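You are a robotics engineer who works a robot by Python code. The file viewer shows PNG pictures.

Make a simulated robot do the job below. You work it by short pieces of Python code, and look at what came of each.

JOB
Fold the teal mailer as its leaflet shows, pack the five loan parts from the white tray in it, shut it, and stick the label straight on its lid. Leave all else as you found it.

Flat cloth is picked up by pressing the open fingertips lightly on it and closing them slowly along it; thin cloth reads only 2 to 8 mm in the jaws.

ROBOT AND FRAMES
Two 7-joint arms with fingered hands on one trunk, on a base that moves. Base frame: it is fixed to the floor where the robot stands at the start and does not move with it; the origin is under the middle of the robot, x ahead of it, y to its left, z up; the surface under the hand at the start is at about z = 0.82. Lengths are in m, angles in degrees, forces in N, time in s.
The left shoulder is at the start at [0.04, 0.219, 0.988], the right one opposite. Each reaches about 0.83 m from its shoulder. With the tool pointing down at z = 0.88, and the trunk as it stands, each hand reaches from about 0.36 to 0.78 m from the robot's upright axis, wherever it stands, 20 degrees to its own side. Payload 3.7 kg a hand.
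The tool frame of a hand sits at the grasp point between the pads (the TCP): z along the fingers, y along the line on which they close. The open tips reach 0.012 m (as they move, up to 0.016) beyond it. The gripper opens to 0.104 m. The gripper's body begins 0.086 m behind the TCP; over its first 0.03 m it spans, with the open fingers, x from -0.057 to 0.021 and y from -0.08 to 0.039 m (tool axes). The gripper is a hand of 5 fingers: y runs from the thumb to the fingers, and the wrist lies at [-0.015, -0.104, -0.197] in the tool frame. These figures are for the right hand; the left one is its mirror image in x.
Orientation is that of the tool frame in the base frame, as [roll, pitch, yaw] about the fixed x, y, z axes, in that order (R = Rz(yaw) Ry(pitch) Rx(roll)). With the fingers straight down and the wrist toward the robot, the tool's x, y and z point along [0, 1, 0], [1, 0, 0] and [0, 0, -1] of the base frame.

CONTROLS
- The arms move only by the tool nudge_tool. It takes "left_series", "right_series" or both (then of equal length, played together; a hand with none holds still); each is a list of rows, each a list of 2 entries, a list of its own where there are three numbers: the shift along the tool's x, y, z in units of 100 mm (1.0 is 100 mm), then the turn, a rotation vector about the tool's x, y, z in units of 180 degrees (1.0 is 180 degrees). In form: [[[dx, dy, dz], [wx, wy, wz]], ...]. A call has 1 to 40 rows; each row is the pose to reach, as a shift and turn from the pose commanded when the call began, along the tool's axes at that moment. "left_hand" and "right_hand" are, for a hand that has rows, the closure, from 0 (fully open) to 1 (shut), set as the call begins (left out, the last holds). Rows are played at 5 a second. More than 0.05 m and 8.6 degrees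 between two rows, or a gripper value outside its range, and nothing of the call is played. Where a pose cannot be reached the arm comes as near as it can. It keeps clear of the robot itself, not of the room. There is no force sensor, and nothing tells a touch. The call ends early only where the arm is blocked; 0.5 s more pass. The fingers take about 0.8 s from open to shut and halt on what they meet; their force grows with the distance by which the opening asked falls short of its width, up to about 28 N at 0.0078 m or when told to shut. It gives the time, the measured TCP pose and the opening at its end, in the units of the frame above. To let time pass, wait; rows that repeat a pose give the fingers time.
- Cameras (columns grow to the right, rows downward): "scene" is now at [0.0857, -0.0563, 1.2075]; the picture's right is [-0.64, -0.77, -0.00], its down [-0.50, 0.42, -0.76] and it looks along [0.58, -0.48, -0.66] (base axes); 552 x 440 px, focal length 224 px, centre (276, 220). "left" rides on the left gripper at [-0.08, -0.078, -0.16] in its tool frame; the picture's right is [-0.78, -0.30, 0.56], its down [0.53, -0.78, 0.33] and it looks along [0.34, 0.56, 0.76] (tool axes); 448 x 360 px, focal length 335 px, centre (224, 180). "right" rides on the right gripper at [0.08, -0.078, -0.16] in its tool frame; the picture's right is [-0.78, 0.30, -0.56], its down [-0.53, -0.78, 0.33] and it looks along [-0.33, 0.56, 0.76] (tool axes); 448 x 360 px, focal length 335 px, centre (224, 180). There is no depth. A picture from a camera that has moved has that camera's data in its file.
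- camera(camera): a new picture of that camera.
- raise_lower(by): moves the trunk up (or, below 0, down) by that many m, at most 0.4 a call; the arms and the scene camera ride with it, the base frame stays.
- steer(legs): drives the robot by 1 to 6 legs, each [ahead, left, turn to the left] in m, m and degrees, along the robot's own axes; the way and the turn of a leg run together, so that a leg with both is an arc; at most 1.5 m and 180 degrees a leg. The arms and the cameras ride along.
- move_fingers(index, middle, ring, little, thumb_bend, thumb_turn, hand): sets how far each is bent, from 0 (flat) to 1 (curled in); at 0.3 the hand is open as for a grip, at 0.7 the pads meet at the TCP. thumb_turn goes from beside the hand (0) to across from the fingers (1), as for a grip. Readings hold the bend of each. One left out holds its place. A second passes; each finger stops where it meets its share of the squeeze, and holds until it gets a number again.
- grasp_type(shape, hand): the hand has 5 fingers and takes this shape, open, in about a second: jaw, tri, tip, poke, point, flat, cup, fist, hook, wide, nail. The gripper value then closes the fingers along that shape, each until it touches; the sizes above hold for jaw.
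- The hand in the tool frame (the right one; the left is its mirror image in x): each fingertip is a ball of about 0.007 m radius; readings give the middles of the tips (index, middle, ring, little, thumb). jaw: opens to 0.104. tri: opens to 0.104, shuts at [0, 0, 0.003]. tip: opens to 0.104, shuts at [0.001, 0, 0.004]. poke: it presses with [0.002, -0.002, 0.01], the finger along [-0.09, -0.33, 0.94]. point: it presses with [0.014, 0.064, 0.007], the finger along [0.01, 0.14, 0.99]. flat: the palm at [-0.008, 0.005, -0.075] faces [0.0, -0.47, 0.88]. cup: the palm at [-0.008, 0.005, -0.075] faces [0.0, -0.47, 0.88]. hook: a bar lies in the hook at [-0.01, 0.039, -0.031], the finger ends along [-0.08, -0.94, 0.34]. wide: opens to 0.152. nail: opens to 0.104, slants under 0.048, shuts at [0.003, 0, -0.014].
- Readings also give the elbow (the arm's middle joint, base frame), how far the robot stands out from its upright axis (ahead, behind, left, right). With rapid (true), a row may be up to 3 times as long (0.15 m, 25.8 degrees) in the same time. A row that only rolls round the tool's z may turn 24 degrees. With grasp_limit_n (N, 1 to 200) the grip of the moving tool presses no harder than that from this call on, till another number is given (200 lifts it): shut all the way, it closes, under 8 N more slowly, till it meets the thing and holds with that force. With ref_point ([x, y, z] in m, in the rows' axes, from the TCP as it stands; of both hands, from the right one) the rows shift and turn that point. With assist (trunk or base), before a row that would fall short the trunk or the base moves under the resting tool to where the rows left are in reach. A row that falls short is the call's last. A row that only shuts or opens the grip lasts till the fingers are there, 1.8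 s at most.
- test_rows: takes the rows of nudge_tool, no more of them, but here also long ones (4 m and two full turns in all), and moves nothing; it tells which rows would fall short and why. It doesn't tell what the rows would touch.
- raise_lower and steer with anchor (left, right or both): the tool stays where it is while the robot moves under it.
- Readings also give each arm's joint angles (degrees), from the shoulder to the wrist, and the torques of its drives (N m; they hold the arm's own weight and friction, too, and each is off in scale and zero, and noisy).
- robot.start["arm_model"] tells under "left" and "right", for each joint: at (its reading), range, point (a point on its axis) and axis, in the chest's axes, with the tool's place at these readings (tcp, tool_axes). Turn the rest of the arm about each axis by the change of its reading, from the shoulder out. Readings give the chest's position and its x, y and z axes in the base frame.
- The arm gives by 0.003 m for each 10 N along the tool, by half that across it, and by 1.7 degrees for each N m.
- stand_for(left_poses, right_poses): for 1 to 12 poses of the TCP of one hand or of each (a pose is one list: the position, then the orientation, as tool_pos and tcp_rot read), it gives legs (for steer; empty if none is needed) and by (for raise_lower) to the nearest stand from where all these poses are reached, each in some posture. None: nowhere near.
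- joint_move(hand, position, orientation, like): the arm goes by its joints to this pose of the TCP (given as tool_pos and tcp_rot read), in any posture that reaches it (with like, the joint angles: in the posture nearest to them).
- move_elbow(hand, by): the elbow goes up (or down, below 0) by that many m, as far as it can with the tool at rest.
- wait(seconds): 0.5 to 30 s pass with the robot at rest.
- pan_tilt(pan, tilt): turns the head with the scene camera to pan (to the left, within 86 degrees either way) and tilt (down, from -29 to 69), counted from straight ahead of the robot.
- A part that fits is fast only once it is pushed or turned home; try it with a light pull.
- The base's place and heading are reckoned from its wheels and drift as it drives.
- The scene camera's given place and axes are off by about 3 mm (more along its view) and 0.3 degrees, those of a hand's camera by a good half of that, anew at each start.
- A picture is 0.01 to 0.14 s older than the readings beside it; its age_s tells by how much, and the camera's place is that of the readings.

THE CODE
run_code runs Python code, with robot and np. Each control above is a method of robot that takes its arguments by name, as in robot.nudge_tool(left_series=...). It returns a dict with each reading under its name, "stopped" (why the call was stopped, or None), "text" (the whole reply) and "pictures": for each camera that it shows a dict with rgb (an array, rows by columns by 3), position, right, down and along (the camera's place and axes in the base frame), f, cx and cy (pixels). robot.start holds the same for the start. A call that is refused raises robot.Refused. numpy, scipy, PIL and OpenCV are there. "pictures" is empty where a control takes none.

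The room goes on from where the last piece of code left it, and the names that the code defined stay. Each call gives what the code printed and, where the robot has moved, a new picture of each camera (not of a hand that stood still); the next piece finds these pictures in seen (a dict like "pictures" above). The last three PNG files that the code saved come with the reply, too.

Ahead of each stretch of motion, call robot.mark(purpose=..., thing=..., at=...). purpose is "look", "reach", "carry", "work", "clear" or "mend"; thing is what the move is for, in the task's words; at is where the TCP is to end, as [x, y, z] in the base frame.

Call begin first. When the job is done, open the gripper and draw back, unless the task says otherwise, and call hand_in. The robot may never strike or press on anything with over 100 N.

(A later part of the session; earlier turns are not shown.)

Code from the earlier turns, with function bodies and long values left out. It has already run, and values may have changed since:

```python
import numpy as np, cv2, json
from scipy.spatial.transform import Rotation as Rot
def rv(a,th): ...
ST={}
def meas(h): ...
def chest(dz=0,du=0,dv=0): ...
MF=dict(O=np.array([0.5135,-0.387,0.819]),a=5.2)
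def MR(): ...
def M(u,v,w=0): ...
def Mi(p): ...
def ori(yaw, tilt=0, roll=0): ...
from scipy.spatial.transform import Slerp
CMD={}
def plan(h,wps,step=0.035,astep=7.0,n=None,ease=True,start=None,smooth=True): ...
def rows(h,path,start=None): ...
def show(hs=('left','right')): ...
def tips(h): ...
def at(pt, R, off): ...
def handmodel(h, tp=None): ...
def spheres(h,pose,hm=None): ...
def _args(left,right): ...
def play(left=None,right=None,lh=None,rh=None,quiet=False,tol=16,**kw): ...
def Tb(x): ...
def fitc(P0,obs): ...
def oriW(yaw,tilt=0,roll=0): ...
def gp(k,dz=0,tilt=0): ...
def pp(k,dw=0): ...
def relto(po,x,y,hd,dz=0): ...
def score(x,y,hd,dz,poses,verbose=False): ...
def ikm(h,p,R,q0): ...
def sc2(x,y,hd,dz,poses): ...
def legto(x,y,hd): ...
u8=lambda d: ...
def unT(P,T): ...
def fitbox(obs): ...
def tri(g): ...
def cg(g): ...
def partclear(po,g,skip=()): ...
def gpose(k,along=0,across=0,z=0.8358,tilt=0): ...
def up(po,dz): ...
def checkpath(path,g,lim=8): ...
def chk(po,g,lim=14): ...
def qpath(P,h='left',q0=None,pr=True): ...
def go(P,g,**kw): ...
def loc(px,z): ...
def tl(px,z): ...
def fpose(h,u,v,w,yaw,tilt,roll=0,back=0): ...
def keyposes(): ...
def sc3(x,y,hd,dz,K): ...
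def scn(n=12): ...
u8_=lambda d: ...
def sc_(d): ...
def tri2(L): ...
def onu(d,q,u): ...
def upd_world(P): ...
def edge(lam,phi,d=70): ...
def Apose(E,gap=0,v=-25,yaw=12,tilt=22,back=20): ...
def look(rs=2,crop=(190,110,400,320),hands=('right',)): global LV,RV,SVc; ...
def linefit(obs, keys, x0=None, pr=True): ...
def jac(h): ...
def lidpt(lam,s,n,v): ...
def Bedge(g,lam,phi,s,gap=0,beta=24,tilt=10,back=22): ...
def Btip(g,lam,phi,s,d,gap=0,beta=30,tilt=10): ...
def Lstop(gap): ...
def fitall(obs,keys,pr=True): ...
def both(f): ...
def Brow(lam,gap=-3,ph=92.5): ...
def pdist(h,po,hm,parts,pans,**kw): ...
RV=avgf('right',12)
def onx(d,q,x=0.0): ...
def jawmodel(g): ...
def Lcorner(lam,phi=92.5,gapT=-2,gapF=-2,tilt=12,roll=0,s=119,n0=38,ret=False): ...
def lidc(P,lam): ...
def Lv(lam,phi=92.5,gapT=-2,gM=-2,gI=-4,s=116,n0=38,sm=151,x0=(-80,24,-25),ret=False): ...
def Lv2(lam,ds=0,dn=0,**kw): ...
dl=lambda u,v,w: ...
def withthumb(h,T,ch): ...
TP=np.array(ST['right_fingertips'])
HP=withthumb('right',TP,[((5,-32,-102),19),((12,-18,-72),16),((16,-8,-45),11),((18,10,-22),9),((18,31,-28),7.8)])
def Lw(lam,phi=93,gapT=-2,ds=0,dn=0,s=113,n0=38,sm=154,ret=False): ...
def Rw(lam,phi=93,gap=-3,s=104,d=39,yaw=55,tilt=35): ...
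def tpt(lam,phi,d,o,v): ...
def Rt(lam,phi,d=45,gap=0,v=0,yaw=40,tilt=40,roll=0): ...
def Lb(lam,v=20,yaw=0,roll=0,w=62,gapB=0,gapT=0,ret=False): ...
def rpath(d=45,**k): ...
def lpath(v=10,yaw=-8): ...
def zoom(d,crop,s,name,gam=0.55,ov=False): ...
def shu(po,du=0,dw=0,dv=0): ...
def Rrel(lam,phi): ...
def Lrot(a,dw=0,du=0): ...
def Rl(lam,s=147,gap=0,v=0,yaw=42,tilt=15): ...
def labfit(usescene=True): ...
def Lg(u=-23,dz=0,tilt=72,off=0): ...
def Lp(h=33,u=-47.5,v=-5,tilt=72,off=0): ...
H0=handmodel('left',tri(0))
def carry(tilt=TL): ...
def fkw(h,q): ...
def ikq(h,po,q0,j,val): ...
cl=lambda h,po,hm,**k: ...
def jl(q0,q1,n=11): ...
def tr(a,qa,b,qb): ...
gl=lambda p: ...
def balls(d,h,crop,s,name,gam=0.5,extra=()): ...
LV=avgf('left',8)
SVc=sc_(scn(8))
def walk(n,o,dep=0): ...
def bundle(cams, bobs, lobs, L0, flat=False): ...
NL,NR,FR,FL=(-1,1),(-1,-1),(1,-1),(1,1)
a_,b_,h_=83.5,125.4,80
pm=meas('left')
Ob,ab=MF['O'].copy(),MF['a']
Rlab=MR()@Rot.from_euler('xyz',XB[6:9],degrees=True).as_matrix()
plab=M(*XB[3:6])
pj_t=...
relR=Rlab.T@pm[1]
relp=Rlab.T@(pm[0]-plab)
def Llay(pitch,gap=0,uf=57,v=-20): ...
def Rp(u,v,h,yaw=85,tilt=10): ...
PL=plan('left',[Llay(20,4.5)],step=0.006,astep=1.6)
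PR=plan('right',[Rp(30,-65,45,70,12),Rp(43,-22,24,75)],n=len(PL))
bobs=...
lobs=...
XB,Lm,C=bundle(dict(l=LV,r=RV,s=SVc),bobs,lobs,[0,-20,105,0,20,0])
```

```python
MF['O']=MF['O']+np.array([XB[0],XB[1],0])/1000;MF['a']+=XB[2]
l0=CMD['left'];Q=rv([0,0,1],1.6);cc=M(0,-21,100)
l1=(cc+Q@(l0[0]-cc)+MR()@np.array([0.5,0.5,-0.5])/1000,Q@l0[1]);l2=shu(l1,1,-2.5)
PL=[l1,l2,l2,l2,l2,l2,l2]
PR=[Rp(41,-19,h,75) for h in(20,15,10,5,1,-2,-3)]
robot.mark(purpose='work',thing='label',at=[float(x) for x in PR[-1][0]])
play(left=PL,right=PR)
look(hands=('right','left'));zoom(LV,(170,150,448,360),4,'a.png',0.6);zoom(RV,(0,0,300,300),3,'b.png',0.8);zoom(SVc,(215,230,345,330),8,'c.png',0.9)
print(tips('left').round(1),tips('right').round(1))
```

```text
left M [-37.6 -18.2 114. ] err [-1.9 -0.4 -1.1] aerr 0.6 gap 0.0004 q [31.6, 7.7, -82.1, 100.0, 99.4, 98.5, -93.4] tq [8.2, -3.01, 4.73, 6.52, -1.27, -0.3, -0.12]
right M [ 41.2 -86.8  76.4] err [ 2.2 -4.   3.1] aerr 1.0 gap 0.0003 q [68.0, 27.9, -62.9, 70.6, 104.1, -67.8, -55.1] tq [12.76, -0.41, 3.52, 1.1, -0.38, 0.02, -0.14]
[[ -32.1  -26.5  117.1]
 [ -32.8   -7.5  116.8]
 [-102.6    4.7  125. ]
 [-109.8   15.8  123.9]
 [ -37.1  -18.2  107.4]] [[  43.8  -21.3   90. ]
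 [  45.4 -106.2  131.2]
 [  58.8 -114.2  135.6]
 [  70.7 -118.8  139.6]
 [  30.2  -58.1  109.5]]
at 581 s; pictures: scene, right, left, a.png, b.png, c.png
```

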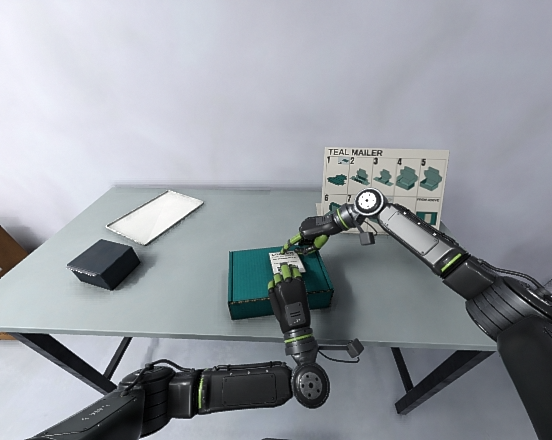

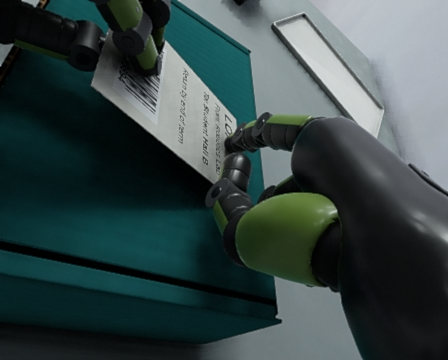

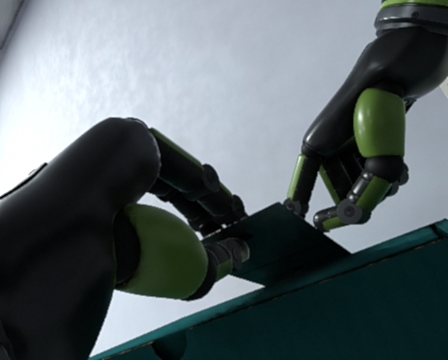

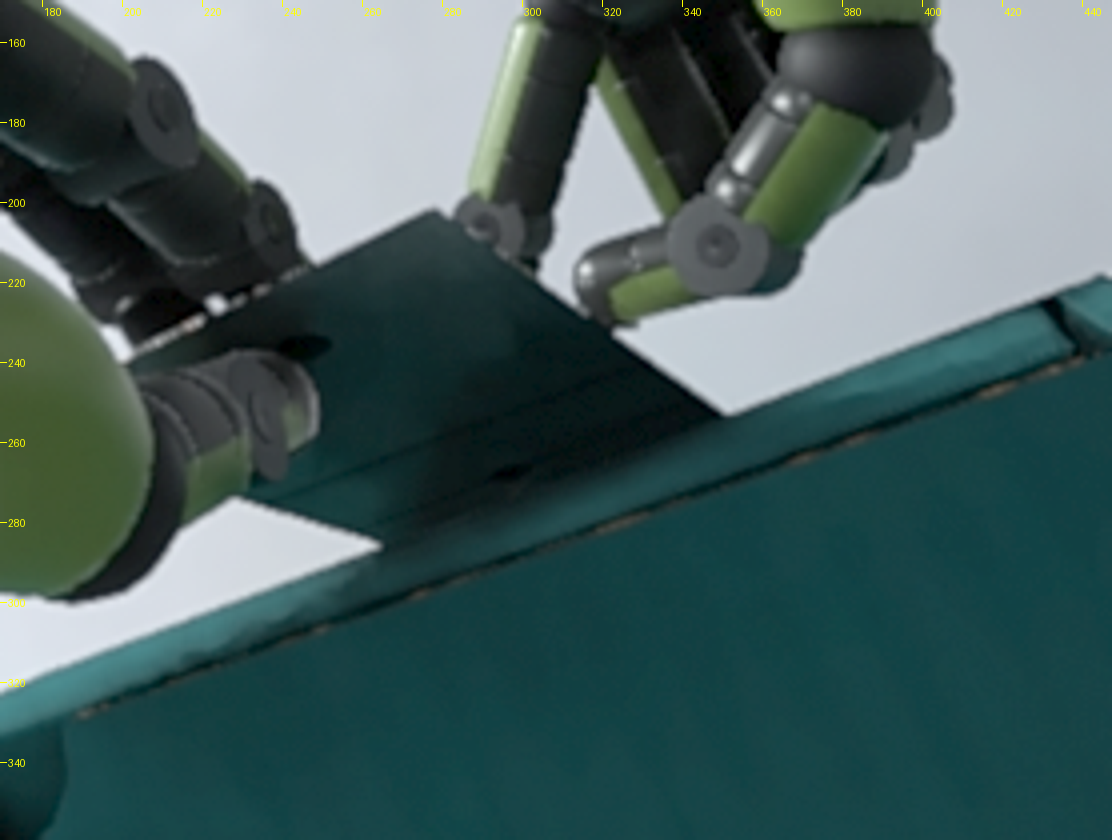

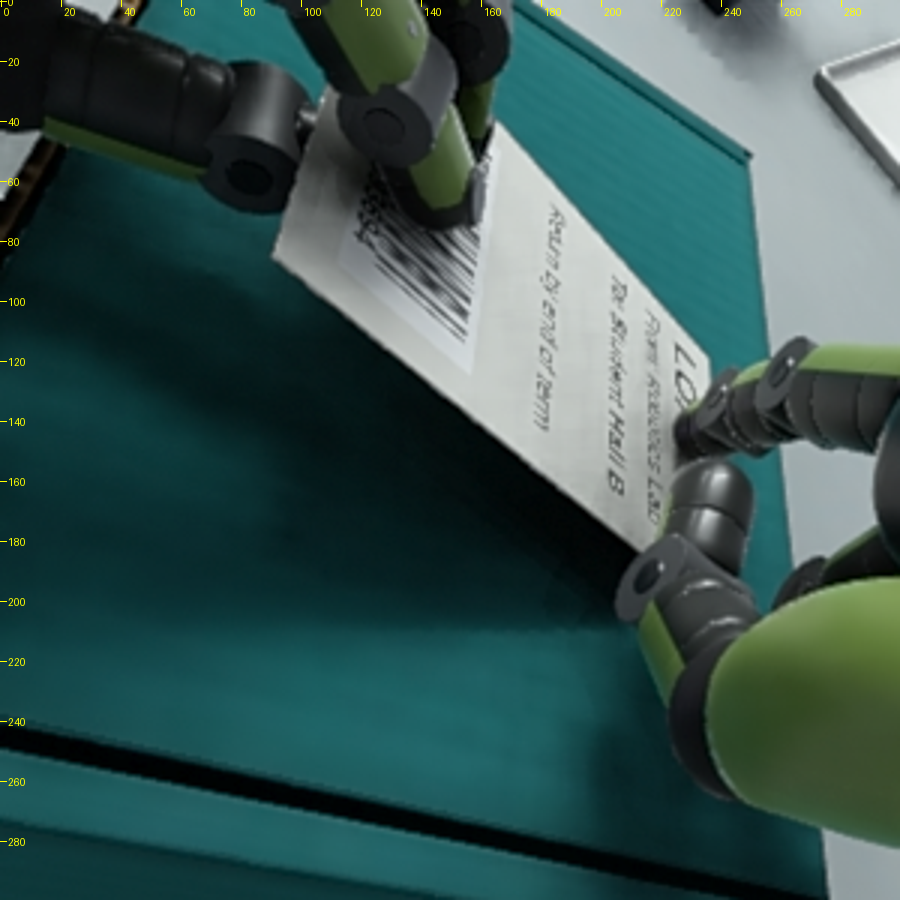

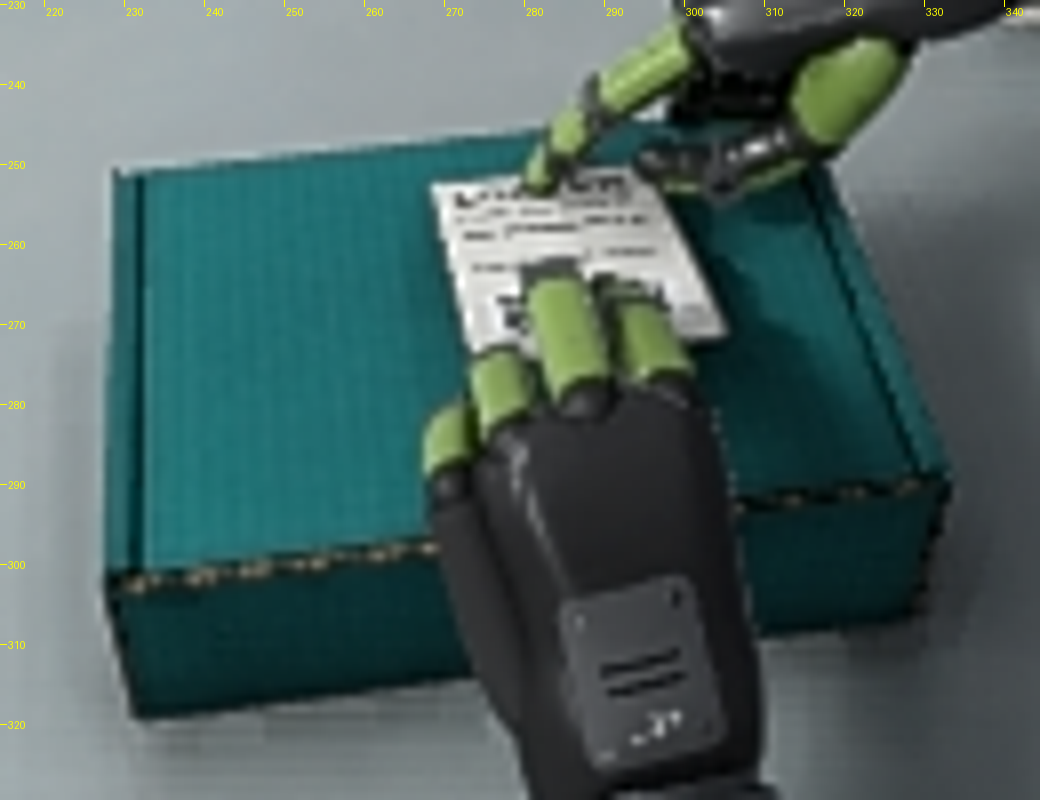

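```python
l0=CMD['left']
PL=[l0,l0]+[shu(l0,-d,0) for d in(5,11,17,23,29,35,40)]
print(cl('left',PL[-1],handmodel('left',tri(16)),lim=10),cl('left',PL[0],handmodel('left',tri(16)),lim=10))
robot.mark(purpose='clear',thing='label',at=[float(x) for x in PL[-1][0]])
play(left=PL,lh=cg(15),grasp_limit_n=200)
show(['right'])
look(hands=('right','left'));zoom(LV,(170,150,448,360),4,'a.png',0.6);zoom(RV,(0,0,300,300),3,'b.png',0.8);zoom(SVc,(215,230,345,330),8,'c.png',0.9)
print(tips('left').round(1),tips('right').round(1))
```

```text
th-F 7, th-lid 8, th-tuck 8 th-F 2, th-lid -3, th-tuck -0
left M [-77.1 -18.4 114.6] err [-1.3 -0.6 -0.5] aerr 0.5 gap 0.016 q [25.8, 6.2, -82.5, 103.2, 92.9, 98.9, -97.3] tq [5.87, -2.75, 3.95, 6.66, -1.07, -0.15, -0.18]
right M [ 41.  -85.7  75.2] err [ 2.  -2.9  1.9] aerr 0.7 gap 0.0961 q [68.9, 28.2, -65.0, 70.7, 105.1, -66.8, -55.1] tq [14.99, 0.81, 4.49, 1.35, -0.23, -0.01, -0.05]
[[ -69.3  -25.3  128.9]
 [ -69.8   -7.8  126.6]
 [-132.8    4.5  120. ]
 [-141.3   15.   118.9]
 [ -78.2  -20.6   98.9]] [[  43.7  -24.1   86.6]
 [  45.5 -104.7  130.1]
 [  58.9 -112.7  134.5]
 [  70.8 -117.3  138.5]
 [  30.2  -56.8  108.1]]
at 584 s; pictures: scene, right, left, a.png, b.png, c.png
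```

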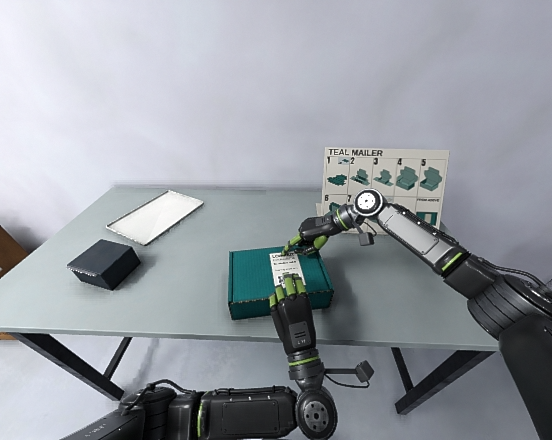

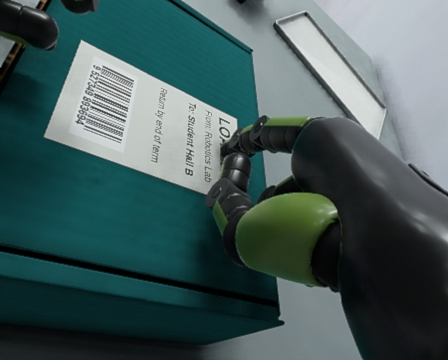

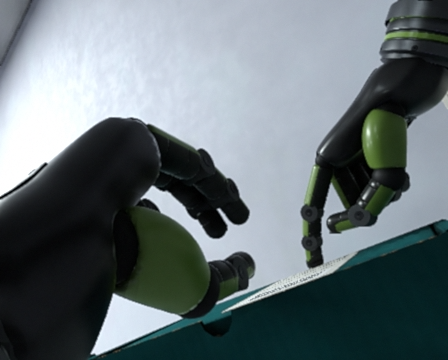

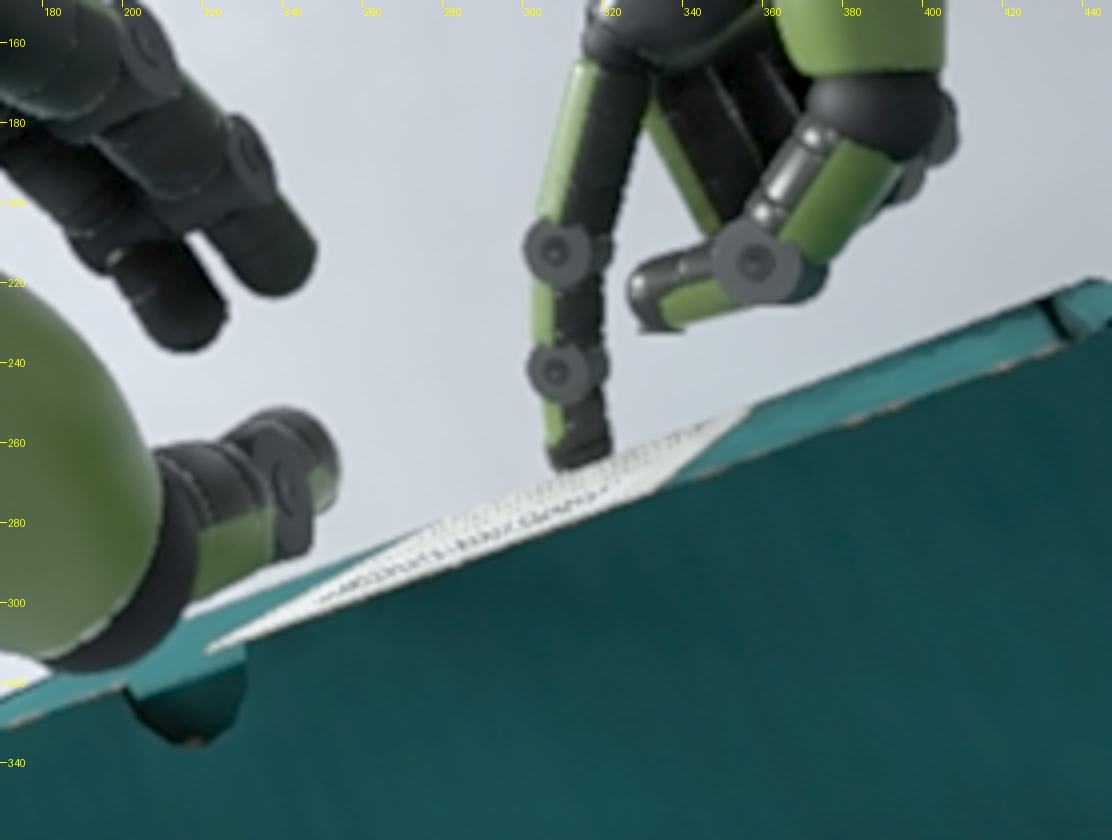

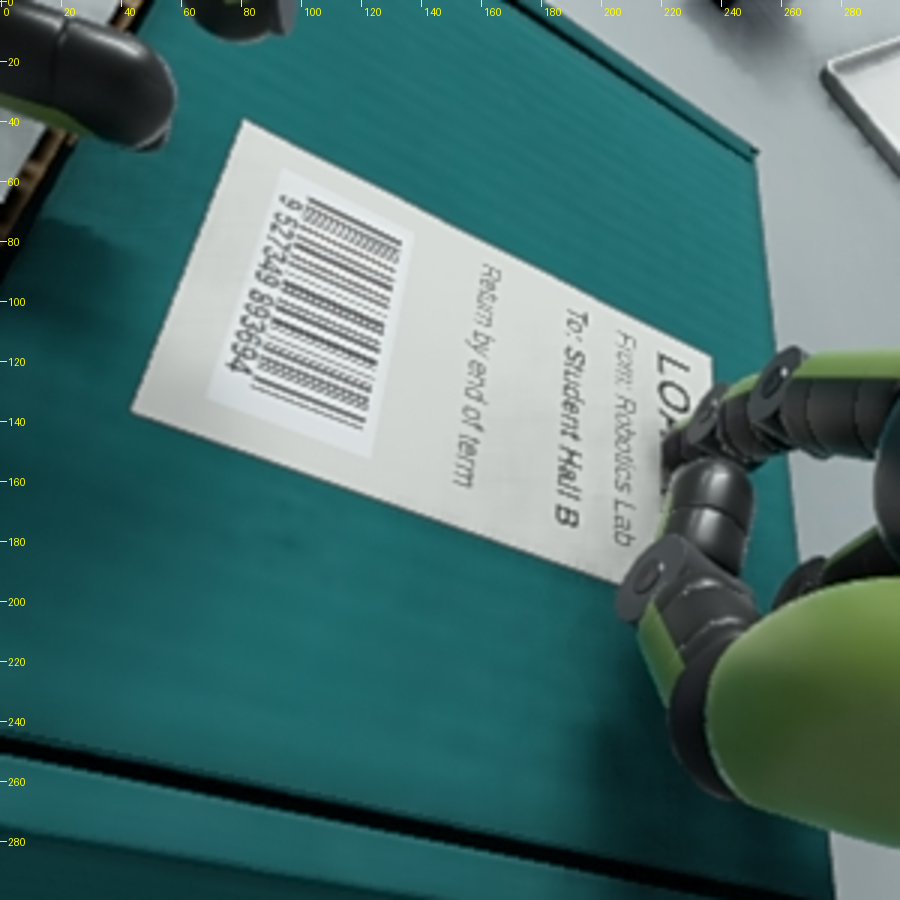

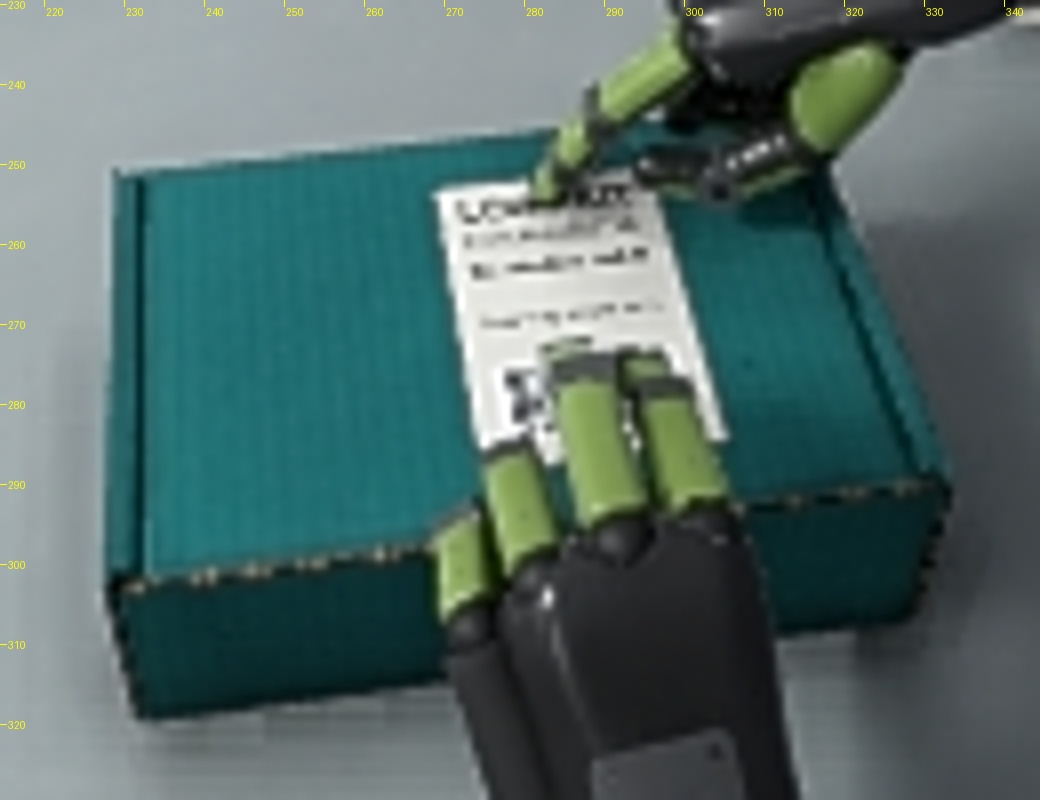

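```python
bobs=[('r',(a_,b_,h_),(253,50.3)),('r',(a_,99,h_),(a_,-99,h_),(277.5,295)),('r',(a_,-b_,h_),(284,323)),('r',(a_,b_,h_),(-a_,b_,h_),(178,2)),('r',(a_,-113,80.3),(-70,-113,79.3),(5,245)),('r',(a_,-113,81),(-70,-113,79.3),(230,292)),('r',(-82,99,h_),(-82,-99,h_),(12,57)),
('s',(-a_,b_,0),(231.7,319.7)),('s',(-a_,b_,h_),(227.5,303.3)),('s',(a_,b_,h_),(228.7,251)),('s',(-a_,-b_,h_),(333.7,290)),('s',(-a_,-b_,0),(329,307))]
lobs=[('r',NR,(43,136.7)),('r',NR,FR,(204,194)),('r',FL,(236.7,118)),('r',NL,(80.3,38.8)),
('s',FL,(268.4,253.2)),('s',NR,(305.7,284.7)),('s',NL,FL,(274.3,285)),('s',NR,FR,(297,255))]
XB,Lm,C=bundle(dict(r=RV,s=SVc),bobs,lobs,[0,-20,81,0,0,0],flat=True)
```

```text
box [-2.2 -0.3 -0.2] label c [ -0.5 -22.7  81.3] rpy [ 0.  -0.2  0.5] size [115.   76.6]
[-0.5  1.   1.8 -1.3  1.  -0.8  0.  -1.6  0.3  0.4  2.2  0.3 -0.1  1.1 -1.   0.1 -0.5 -0.3  1.2 -0.   0.3 -0.1 -0.5  0.8 -0.3 -0.9  0.3 -0.5 -0.7 -1.7  0.5  0.4 -0.   0.4  0.4 -0.7  0.8 -0.3  0.  -0.4  0.3 -1.   0.3
 -0.1 -0.3 -0.5 -0.1  0.  -0.7]
corners NL NR FR FL [array([-58.3,  15.1,  81. ]), array([-57.6, -61.5,  81. ]), array([ 57.4, -60.5,  81.5]), array([56.7, 16.1, 81.5])]
at 584 s; pictures: none, as the robot has not moved
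```

```python
MF['O']=MF['O']+np.array([XB[0],XB[1],0])/1000*0.5;MF['a']+=XB[2]*0.5
def Lh(h,yaw=-40,tilt=14,u=60,v=80): return at(M(u,v,81+7+h),ori(yaw,tilt),np.array([0,0,0.003]))
l0=CMD['left']
for yaw,tilt in[(-25,14),(-45,14),(-60,14)]:
    F=Lh(0,yaw,tilt);Rm=Slerp([0,1],Rot.from_matrix([l0[1],F[1]]))([0.12,0.75]).as_matrix()
    PL=plan('left',[(M(-72,0,135),Rm[0]),(M(25,75,140),Rm[1]),Lh(15,yaw,tilt),Lh(0,yaw,tilt)],step=0.03,astep=7)
    Q=qpath(PL,'left',pr=False);print(yaw,len(PL),Q[len(Q)//2].round(0),Q[-1].round(0),Q[:,3].max().round(0),set(cl('left',po,H0,lim=12,other=spheres('right',meas('right'),HP)) for po in PL))
    print('   ',cl('left',F,H0,lim=40,other=spheres('right',Rp(50,8,0,70,12),HP)),robot.test_rows(**_args(PL,None))['text'][:60])
```

```text
-25 12 [  31.   26.  -49.  133.  163.   86. -130.    0.] [  23.   -7.  -19.  115.  163.   88. -171.   17.] 134.0 {'', 'mid-B 6, idx-lid 1, mid-lid -0, th-lid -2'}
    idx-B 14, mid-B 6, th-B 22, idx-lid 1, mid-lid -0, ring-lid 38, th-lid -2, mid-eBL 30, th-eBL 32, idx-dL 37, mid-dL 21, ring-dL 38, th-dL 23, mid-sL 32, th-sL 33, mid-iL 25, ring-iL 40, th-iL 27 left hand would fall short: row 8, 9, 10, 11, 12 (row 8: joi
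-45 14 [  24.   29.  -45.  135.  163.   72. -136.    6.] [ 118.   37. -146.  107.  163.   12.  -46.    8.] 137.0 {'', 'mid-B 5, idx-lid 1, mid-lid -0, th-lid -2'}
    idx-B 17, mid-B 5, ring-B 39, th-B 21, idx-lid 1, mid-lid -0, ring-lid 38, th-lid -2, mid-eBL 33, th-eBL 27, idx-dL 37, mid-dL 25, ring-dL 39, th-dL 18, mid-sL 36, th-sL 27, mid-iL 29, th-iL 22 left hand would fall short: row 8, 9, 10, 11, 12, 13, 14 (ro
-60 16 [ 116.   34. -146.  135.  163.   70.  -53.    4.] [ 114.   41. -135.  103.   90.   -8.   15.    0.] 137.0 {'', 'mid-B 6, idx-lid 1, mid-lid -0, th-lid -2'}
    idx-B 20, mid-B 6, ring-B 38, th-B 20, idx-lid 1, mid-lid -0, ring-lid 38, th-lid -2, mid-eBL 36, th-eBL 24, idx-dL 36, mid-dL 28, ring-dL 40, th-dL 15, mid-sL 39, th-sL 23, mid-iL 32, th-iL 18 left hand would fall short: row 9, 10, 11, 12, 13, 14, 15, 1
at 584 s; pictures: scene
```

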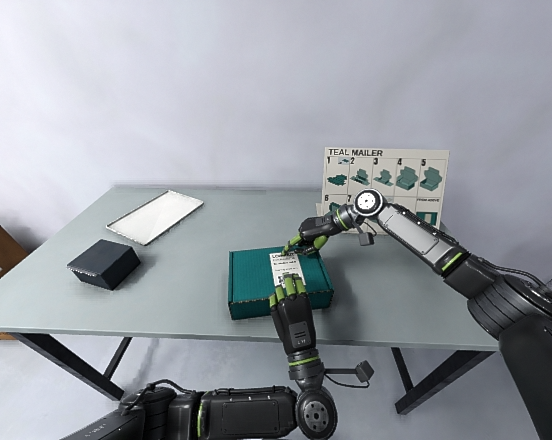

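```python
c_,A_=chest(0,0,0);qL=np.array(ST['left_joint angles'])
T24=tri(24);H24=handmodel('left',T24)
def Lh(h,yaw=-80,tilt=45,u=-10,v=120.5): return at(M(u,v,80+7+h),ori(yaw,tilt),(T24[0]+T24[1])/2)
l0=CMD['left']
for yaw,tilt in[(-80,45),(-65,50),(-45,55),(-20,58),(0,60)]:
    u=-10 if yaw<-30 else -72
    F=Lh(0,yaw,tilt,u)
    Rm=Slerp([0,1],Rot.from_matrix([l0[1],F[1]]))([0.08,0.8]).as_matrix()
    PL=plan('left',[(M(-82,0,128),Rm[0]),(Lh(28,yaw,tilt,u)[0],Rm[1]),Lh(12,yaw,tilt,u),F],step=0.03,astep=7)
    Q=qpath(PL,'left',pr=False);print(yaw,tilt,len(PL),Q[len(Q)//2].round(0),Q[-1].round(0),'maxstep',np.abs(np.diff(Q[:,:7],axis=0)).max().round(0),robot.test_rows(**_args(PL,None))['text'][:70])
    print('    ',set(cl('left',po,H24,lim=8) for po in PL[1:]))
```

```text
-80 45 16 [ 42.  69. -81. 129. 110.  37. -56.   0.] [  84.   66. -117.  102.   24.   35.   46.    0.] maxstep 24.0 every row is in reach
left fingertips at the last pose, as now bent (b
     {'', 'th-F 7, th-lid 5, th-tuck 5', 'idx-lid 1, mid-lid 3, idx-dL 1, mid-dL 3, idx-sL 1, mid-sL -0, idx-iL 0, mid-iL 1', 'th-lid 6, th-eFL 8, th-dL 6, th-sL 5, th-iL 6', 'th-sL 8'}
-65 50 13 [ 38.  63. -82. 132. 115.  53. -69.   0.] [ 62.  71. -97. 113.  53.  24.  13.   0.] maxstep 19.0 every row is in reach
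left fingertips at the last pose, as now bent (b
     {'', 'th-sL 5', 'th-lid 6, th-eFL 5, th-dL 6, th-sL 2, th-iL 5', 'th-sL 8', 'idx-lid -0, mid-lid 5, idx-dL -0, mid-dL 5, idx-sL 3, mid-sL -1, idx-iL 0, mid-iL 2', 'th-F 7', 'th-F 5, th-lid 3, th-tuck 3, th-dL 6'}
-45 55 10 [ 34.  59. -81. 132. 116.  62. -74.   0.] [ 39.  69. -81. 124. 105.  35. -48.   0.] maxstep 11.0 every row is in reach
left fingertips at the last pose, as now bent (b
     {'', 'th-lid 4, th-eFL 2, th-dL 4, th-sL -2, th-iL 3', 'th-eFL 7, th-sL 2, th-iL 8', 'th-eFL 6, th-sL 2', 'th-F 6, th-lid 7, th-tuck 7', 'idx-lid -1, mid-lid 7, th-eFL 6, idx-dL -1, mid-dL 7, idx-sL 4, mid-sL -0, th-sL 3, idx-iL 0, mid-iL 4', 'th-eFL 6, th-sL 3', 'th-F 2, th-lid -0, th-tuck -0, th-dL 4, th-iL 7'}
-20 58 8 [ 24.  43. -84. 136. 106.  87. -93.   0.] [ 25.  54. -86. 136. 112.  76. -83.   0.] maxstep 10.0 every row is in reach
left fingertips at the last pose, as now bent (b
     {'', 'th-F 3, th-eFL 4, th-sL 2, th-iL 7', 'th-F 3, th-eFL 3, th-sL 2', 'th-F 7', 'idx-F 2, th-F 4, idx-lid -2, idx-tuck -0, idx-eFL 5, mid-eFL 4, th-eFL 4, idx-dL 0, idx-sL 6, mid-sL 1, th-sL 2, idx-iL 1, mid-iL 6'}
0 60 7 [  22.   27.  -82.  128.  100.   98. -103.    0.] [ 19.  35. -81. 130. 106.  96. -98.   0.] maxstep 7.0 every row is in reach
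left fingertips at the last pose, as now bent (b
     {'', 'th-F 5, th-iL 8', 'idx-F 4, mid-F 7, th-F 3, idx-lid -2, idx-tuck 0, idx-eFL 6, mid-eFL 5, th-eFL 3, idx-dL -1, idx-sL 7, mid-sL 1, th-sL 3, idx-iL 2, mid-iL 6, th-iL 7', 'th-F 2, th-eFL 2, th-sL 2, th-iL 5'}
at 584 s; pictures: scene
```

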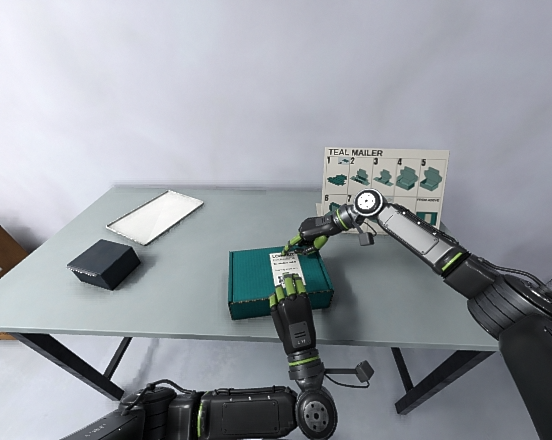

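```python
yaw,tilt,u=-80,45,-5
F=Lh(0,yaw,tilt,u);Rm=Slerp([0,1],Rot.from_matrix([l0[1],F[1]]))([0.08,0.8]).as_matrix()
PL=plan('left',[(M(-82,-4,134),Rm[0]),(Lh(36,yaw,tilt,u-8,124)[0],Rm[1]),Lh(14,yaw,tilt,u),Lh(3,yaw,tilt,u)],step=0.03,astep=7)+[Lh(h,yaw,tilt,u) for h in(-2,-6,-9)]
print(set(cl('left',po,H24,lim=8) for po in PL[1:-3]))
robot.mark(purpose='reach',thing="mailer's left wall, to steady it",at=[float(x) for x in PL[-1][0]])
play(left=PL,lh=cg(24))
print(tips('left').round(1))
def Rr(u,v,ov=1.5,yaw=72,tilt=11): return at(M(u,v,85.2-(43-u)*0.051-ov),ori(yaw,tilt),TP[0])
PR=[Rr(39,-20,2,75,10),Rr(33,-20,2,74,10.5),Rr(24,-20,2)]
robot.mark(purpose='work',thing='label',at=[float(x) for x in Rr(-48,-20)[0]])
play(right=PR)
print(tips('left').round(1)[:2],tips('right').round(1)[0])
look(hands=('right','left'))
```

```text
{'', 'idx-lid 4, mid-lid 5, idx-dL 4, mid-dL 5, idx-sL 4, mid-sL 3, idx-iL 3, mid-iL 3'}
left M [ -9.8 138.3  72.5] err [-1.9  1.4  4.8] aerr 0.7 gap 0.0262 q [74.7, 66.6, -105.3, 100.7, 15.8, 35.3, 51.9] tq [4.65, 2.36, 3.79, 0.63, -0.5, -0.75, -0.34]
[[-16.  119.3  83.9]
 [  0.8 121.9  84.5]
 [  7.8 185.3 106.2]
 [ 17.4 194.  110.2]
 [-11.3 150.2  56.4]]
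right M [ 21.4 -85.   71.9] err [ 2.6 -1.6  2.6] aerr 0.8 gap 0.0 q [66.0, 33.3, -64.7, 80.2, 102.8, -62.0, -48.8] tq [13.74, 0.65, 4.82, 1.61, 0.22, -0.45, -0.09]
[[-15.7 119.   85.5]
 [  2.1 122.2  85.9]] [ 29.5 -20.3  85.7]
at 589 s; pictures: scene, right, left, s.png, r.png, l.png
```

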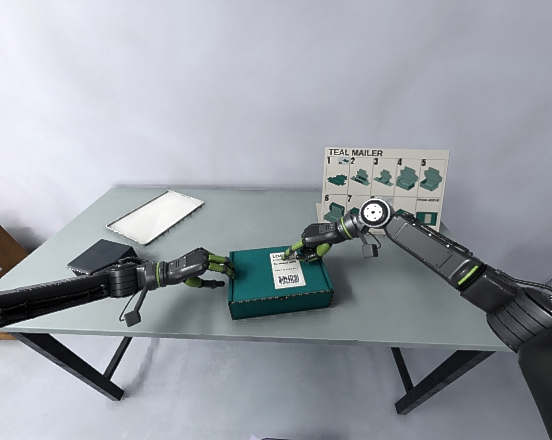

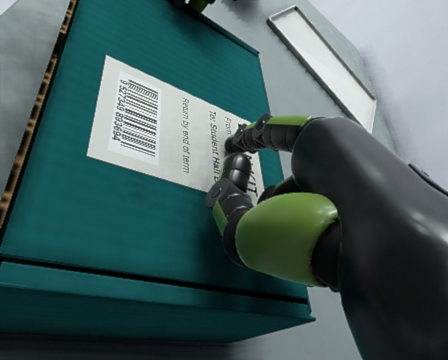

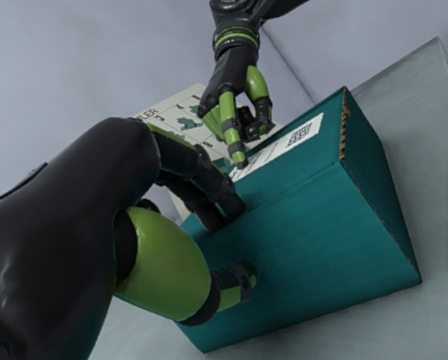

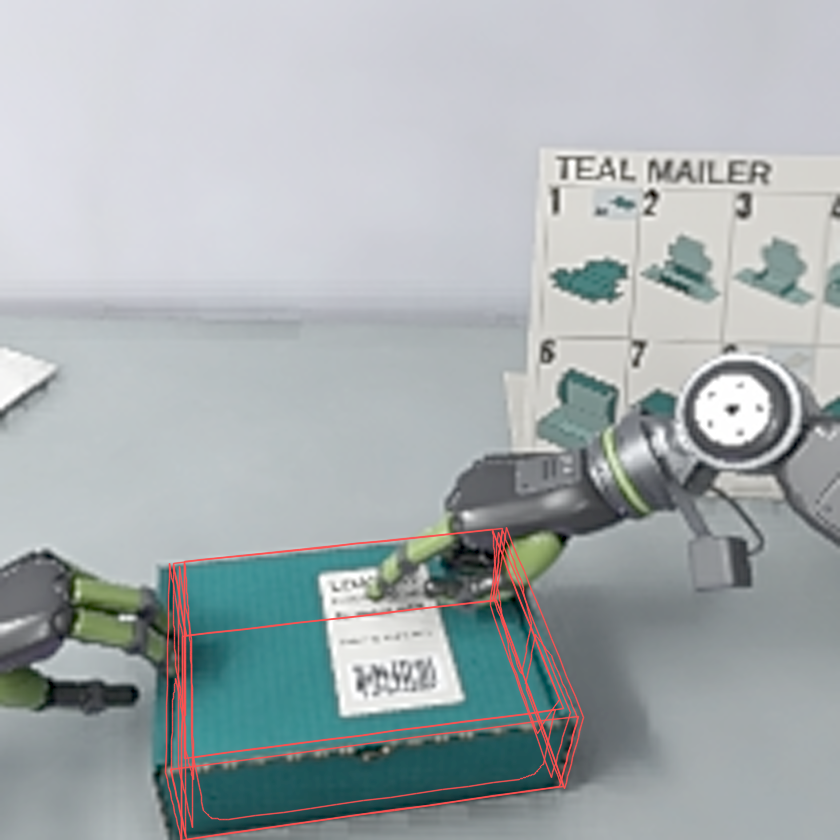

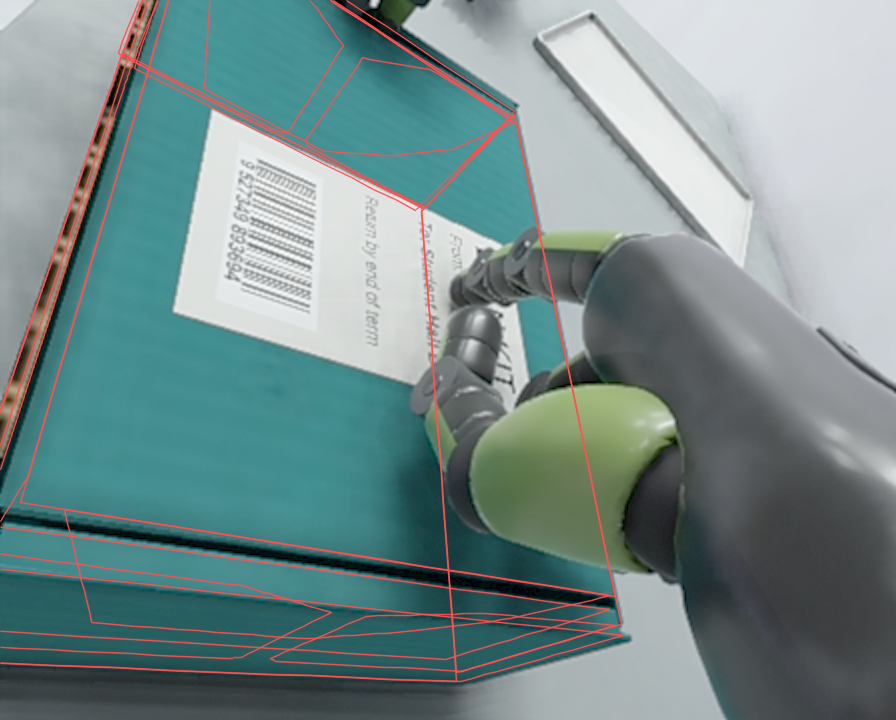

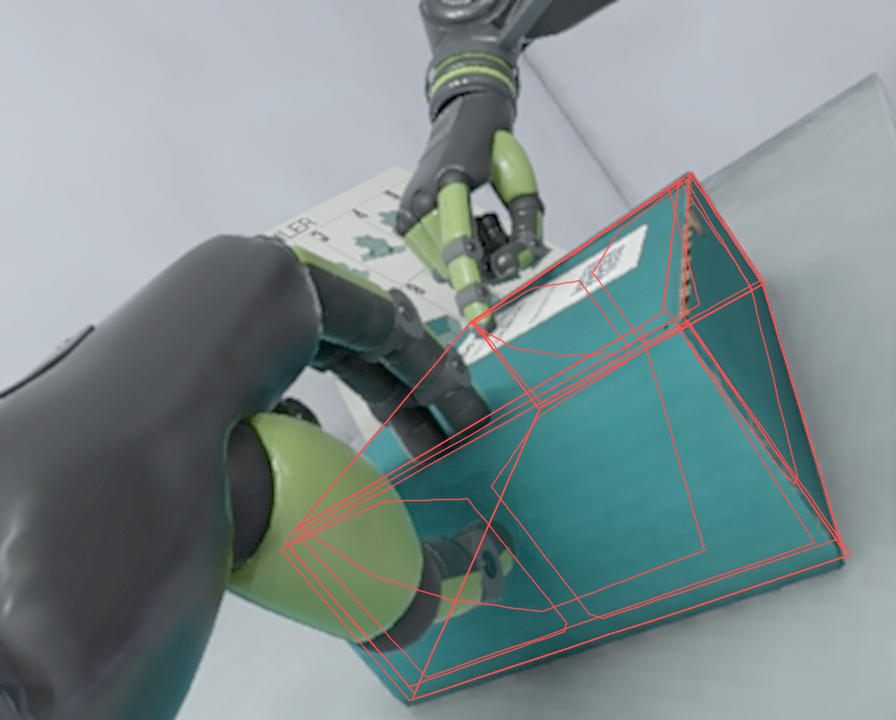

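```python
pts=[(10,-20),(-5,-20),(-20,-20),(-35,-20),(-48,-17),(-53,-5),(-52,9),(-50,-5),(-50,-22),(-50,-40),(-49,-55)]
for i,u in enumerate((-30,-10,10,30,49)):
    vs=[-56,-40,-22,-4,12] if i%2==0 else [12,-4,-22,-40,-56]
    pts+=[(u-4,vs[0])]+[(u,v) for v in vs[1:-1]]+[(u+(3 if i<4 else 0),vs[-1])]
PR=[Rr(u,v,2) for u,v in pts];print(len(PR))
print(set(cl('right',po,HP,lim=2,other=spheres('left',meas('left'),H24),lid=92) for po in PR))
play(right=PR)
print(tips('left').round(1)[:2],tips('right').round(1)[0])
look(hands=('right','left'))
```

```text
36
{'idx-lid -6', 'idx-lid -4', 'idx-lid -5', 'idx-lid -3'}
right M [ 46.  -55.3  74.3] err [ 2.3 -4.   3.7] aerr 0.9 gap 0.0963 q [68.2, 26.5, -65.8, 73.1, 102.2, -61.7, -49.1] tq [13.02, -2.12, 2.9, 1.8, -0.07, 0.0, -0.09]
[[-14.7 118.8  84.5]
 [  3.3 121.4  84. ]] [52.8  3.4 85.4]
at 597 s; pictures: scene, right, s.png, r.png, l.png
```

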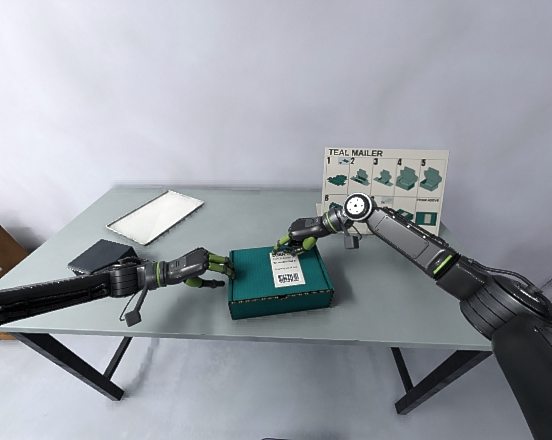

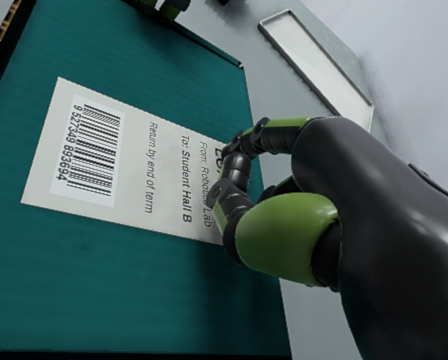

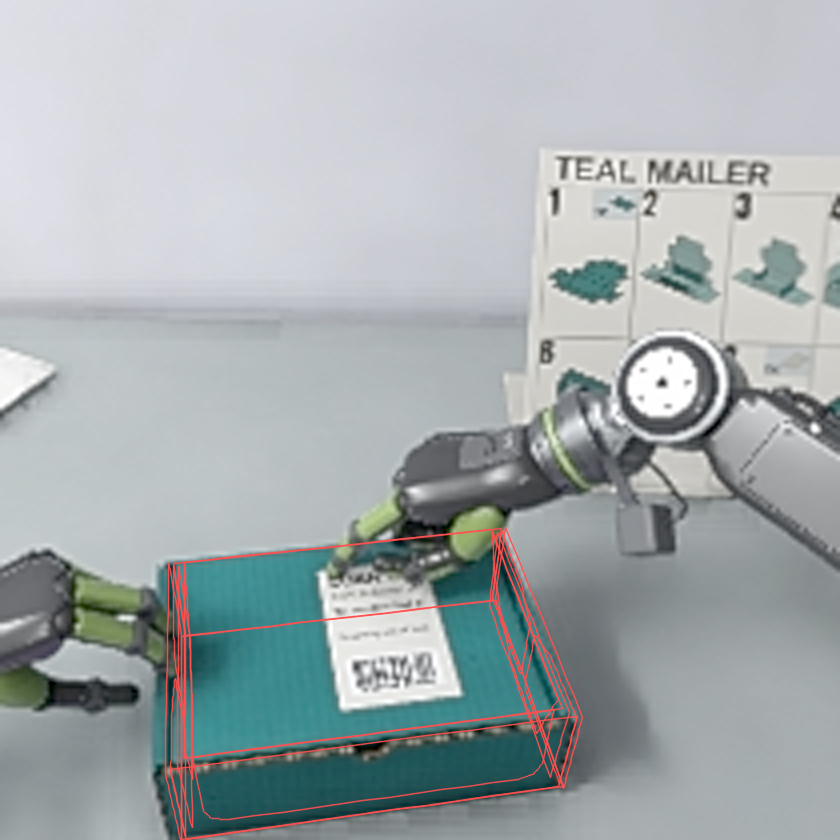

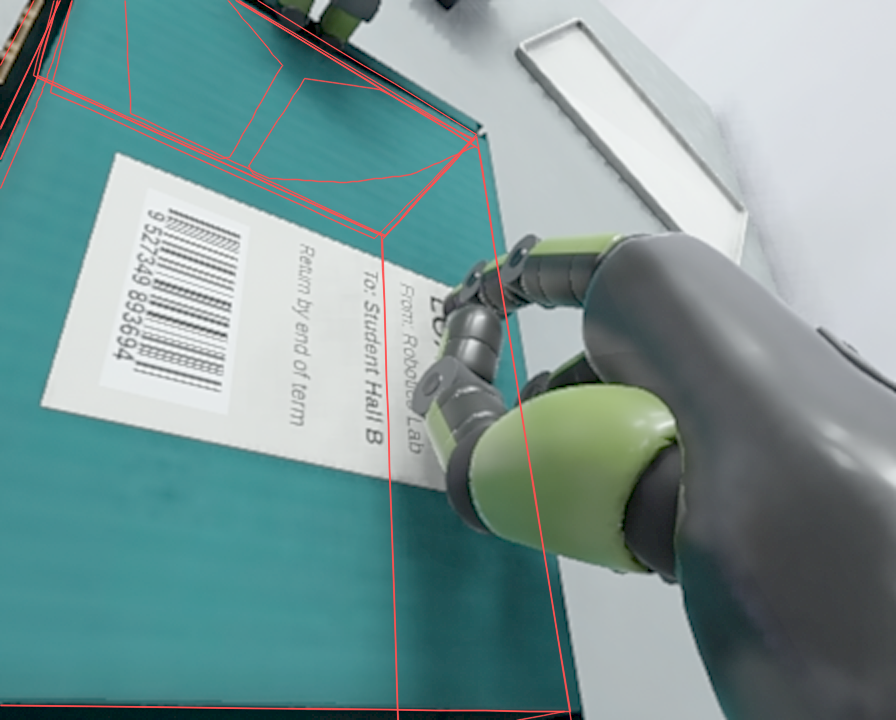

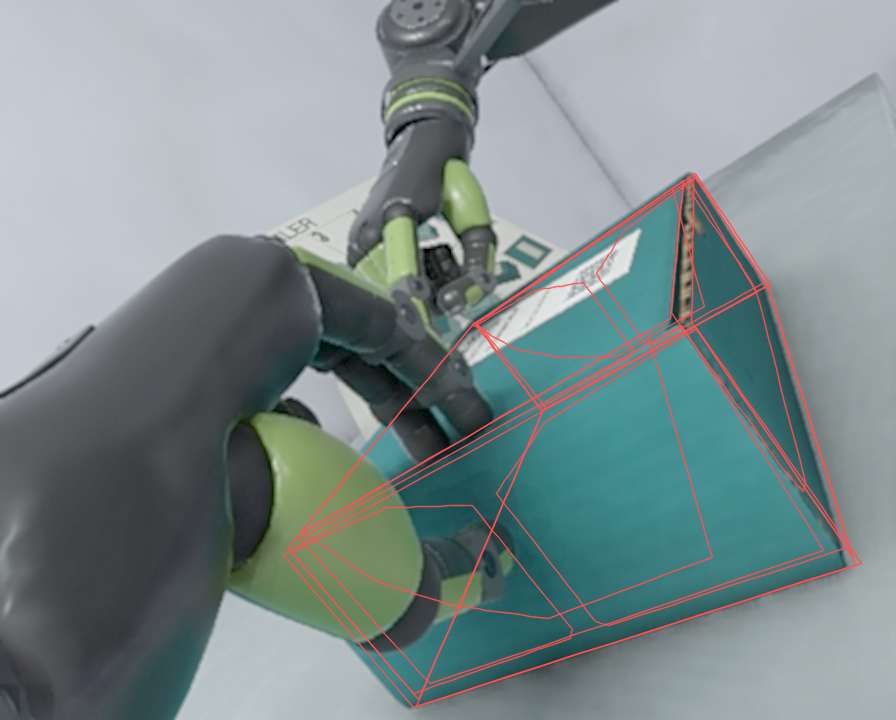

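```python
r0=CMD['right']
F=at(M(5,-105,175),ori(55,12),TP[0])
PR=plan('right',[shu(r0,0,14,-4),shu(r0,-10,50,-35),F],step=0.028)
robot.mark(purpose='clear',thing='label',at=[float(x) for x in PR[-1][0]])
play(right=PR)
look(hands=('right','left'));zoom(LV,(200,60,448,360),3,'a.png',0.6);zoom(RV,(0,0,320,340),3,'b.png',0.7);zoom(SVc,(215,230,345,330),8,'c.png',0.9)
```

```text
right M [ -17.4 -167.4  158.3] err [ 1.  -3.6 -2.7] aerr 0.4 gap 0.0963 q [71.0, 52.0, -61.0, 98.6, 100.6, -60.3, -26.7] tq [13.98, 0.98, 7.58, 0.53, 0.41, 0.84, -0.01]
at 599 s; pictures: scene, right, a.png, b.png, c.png
```

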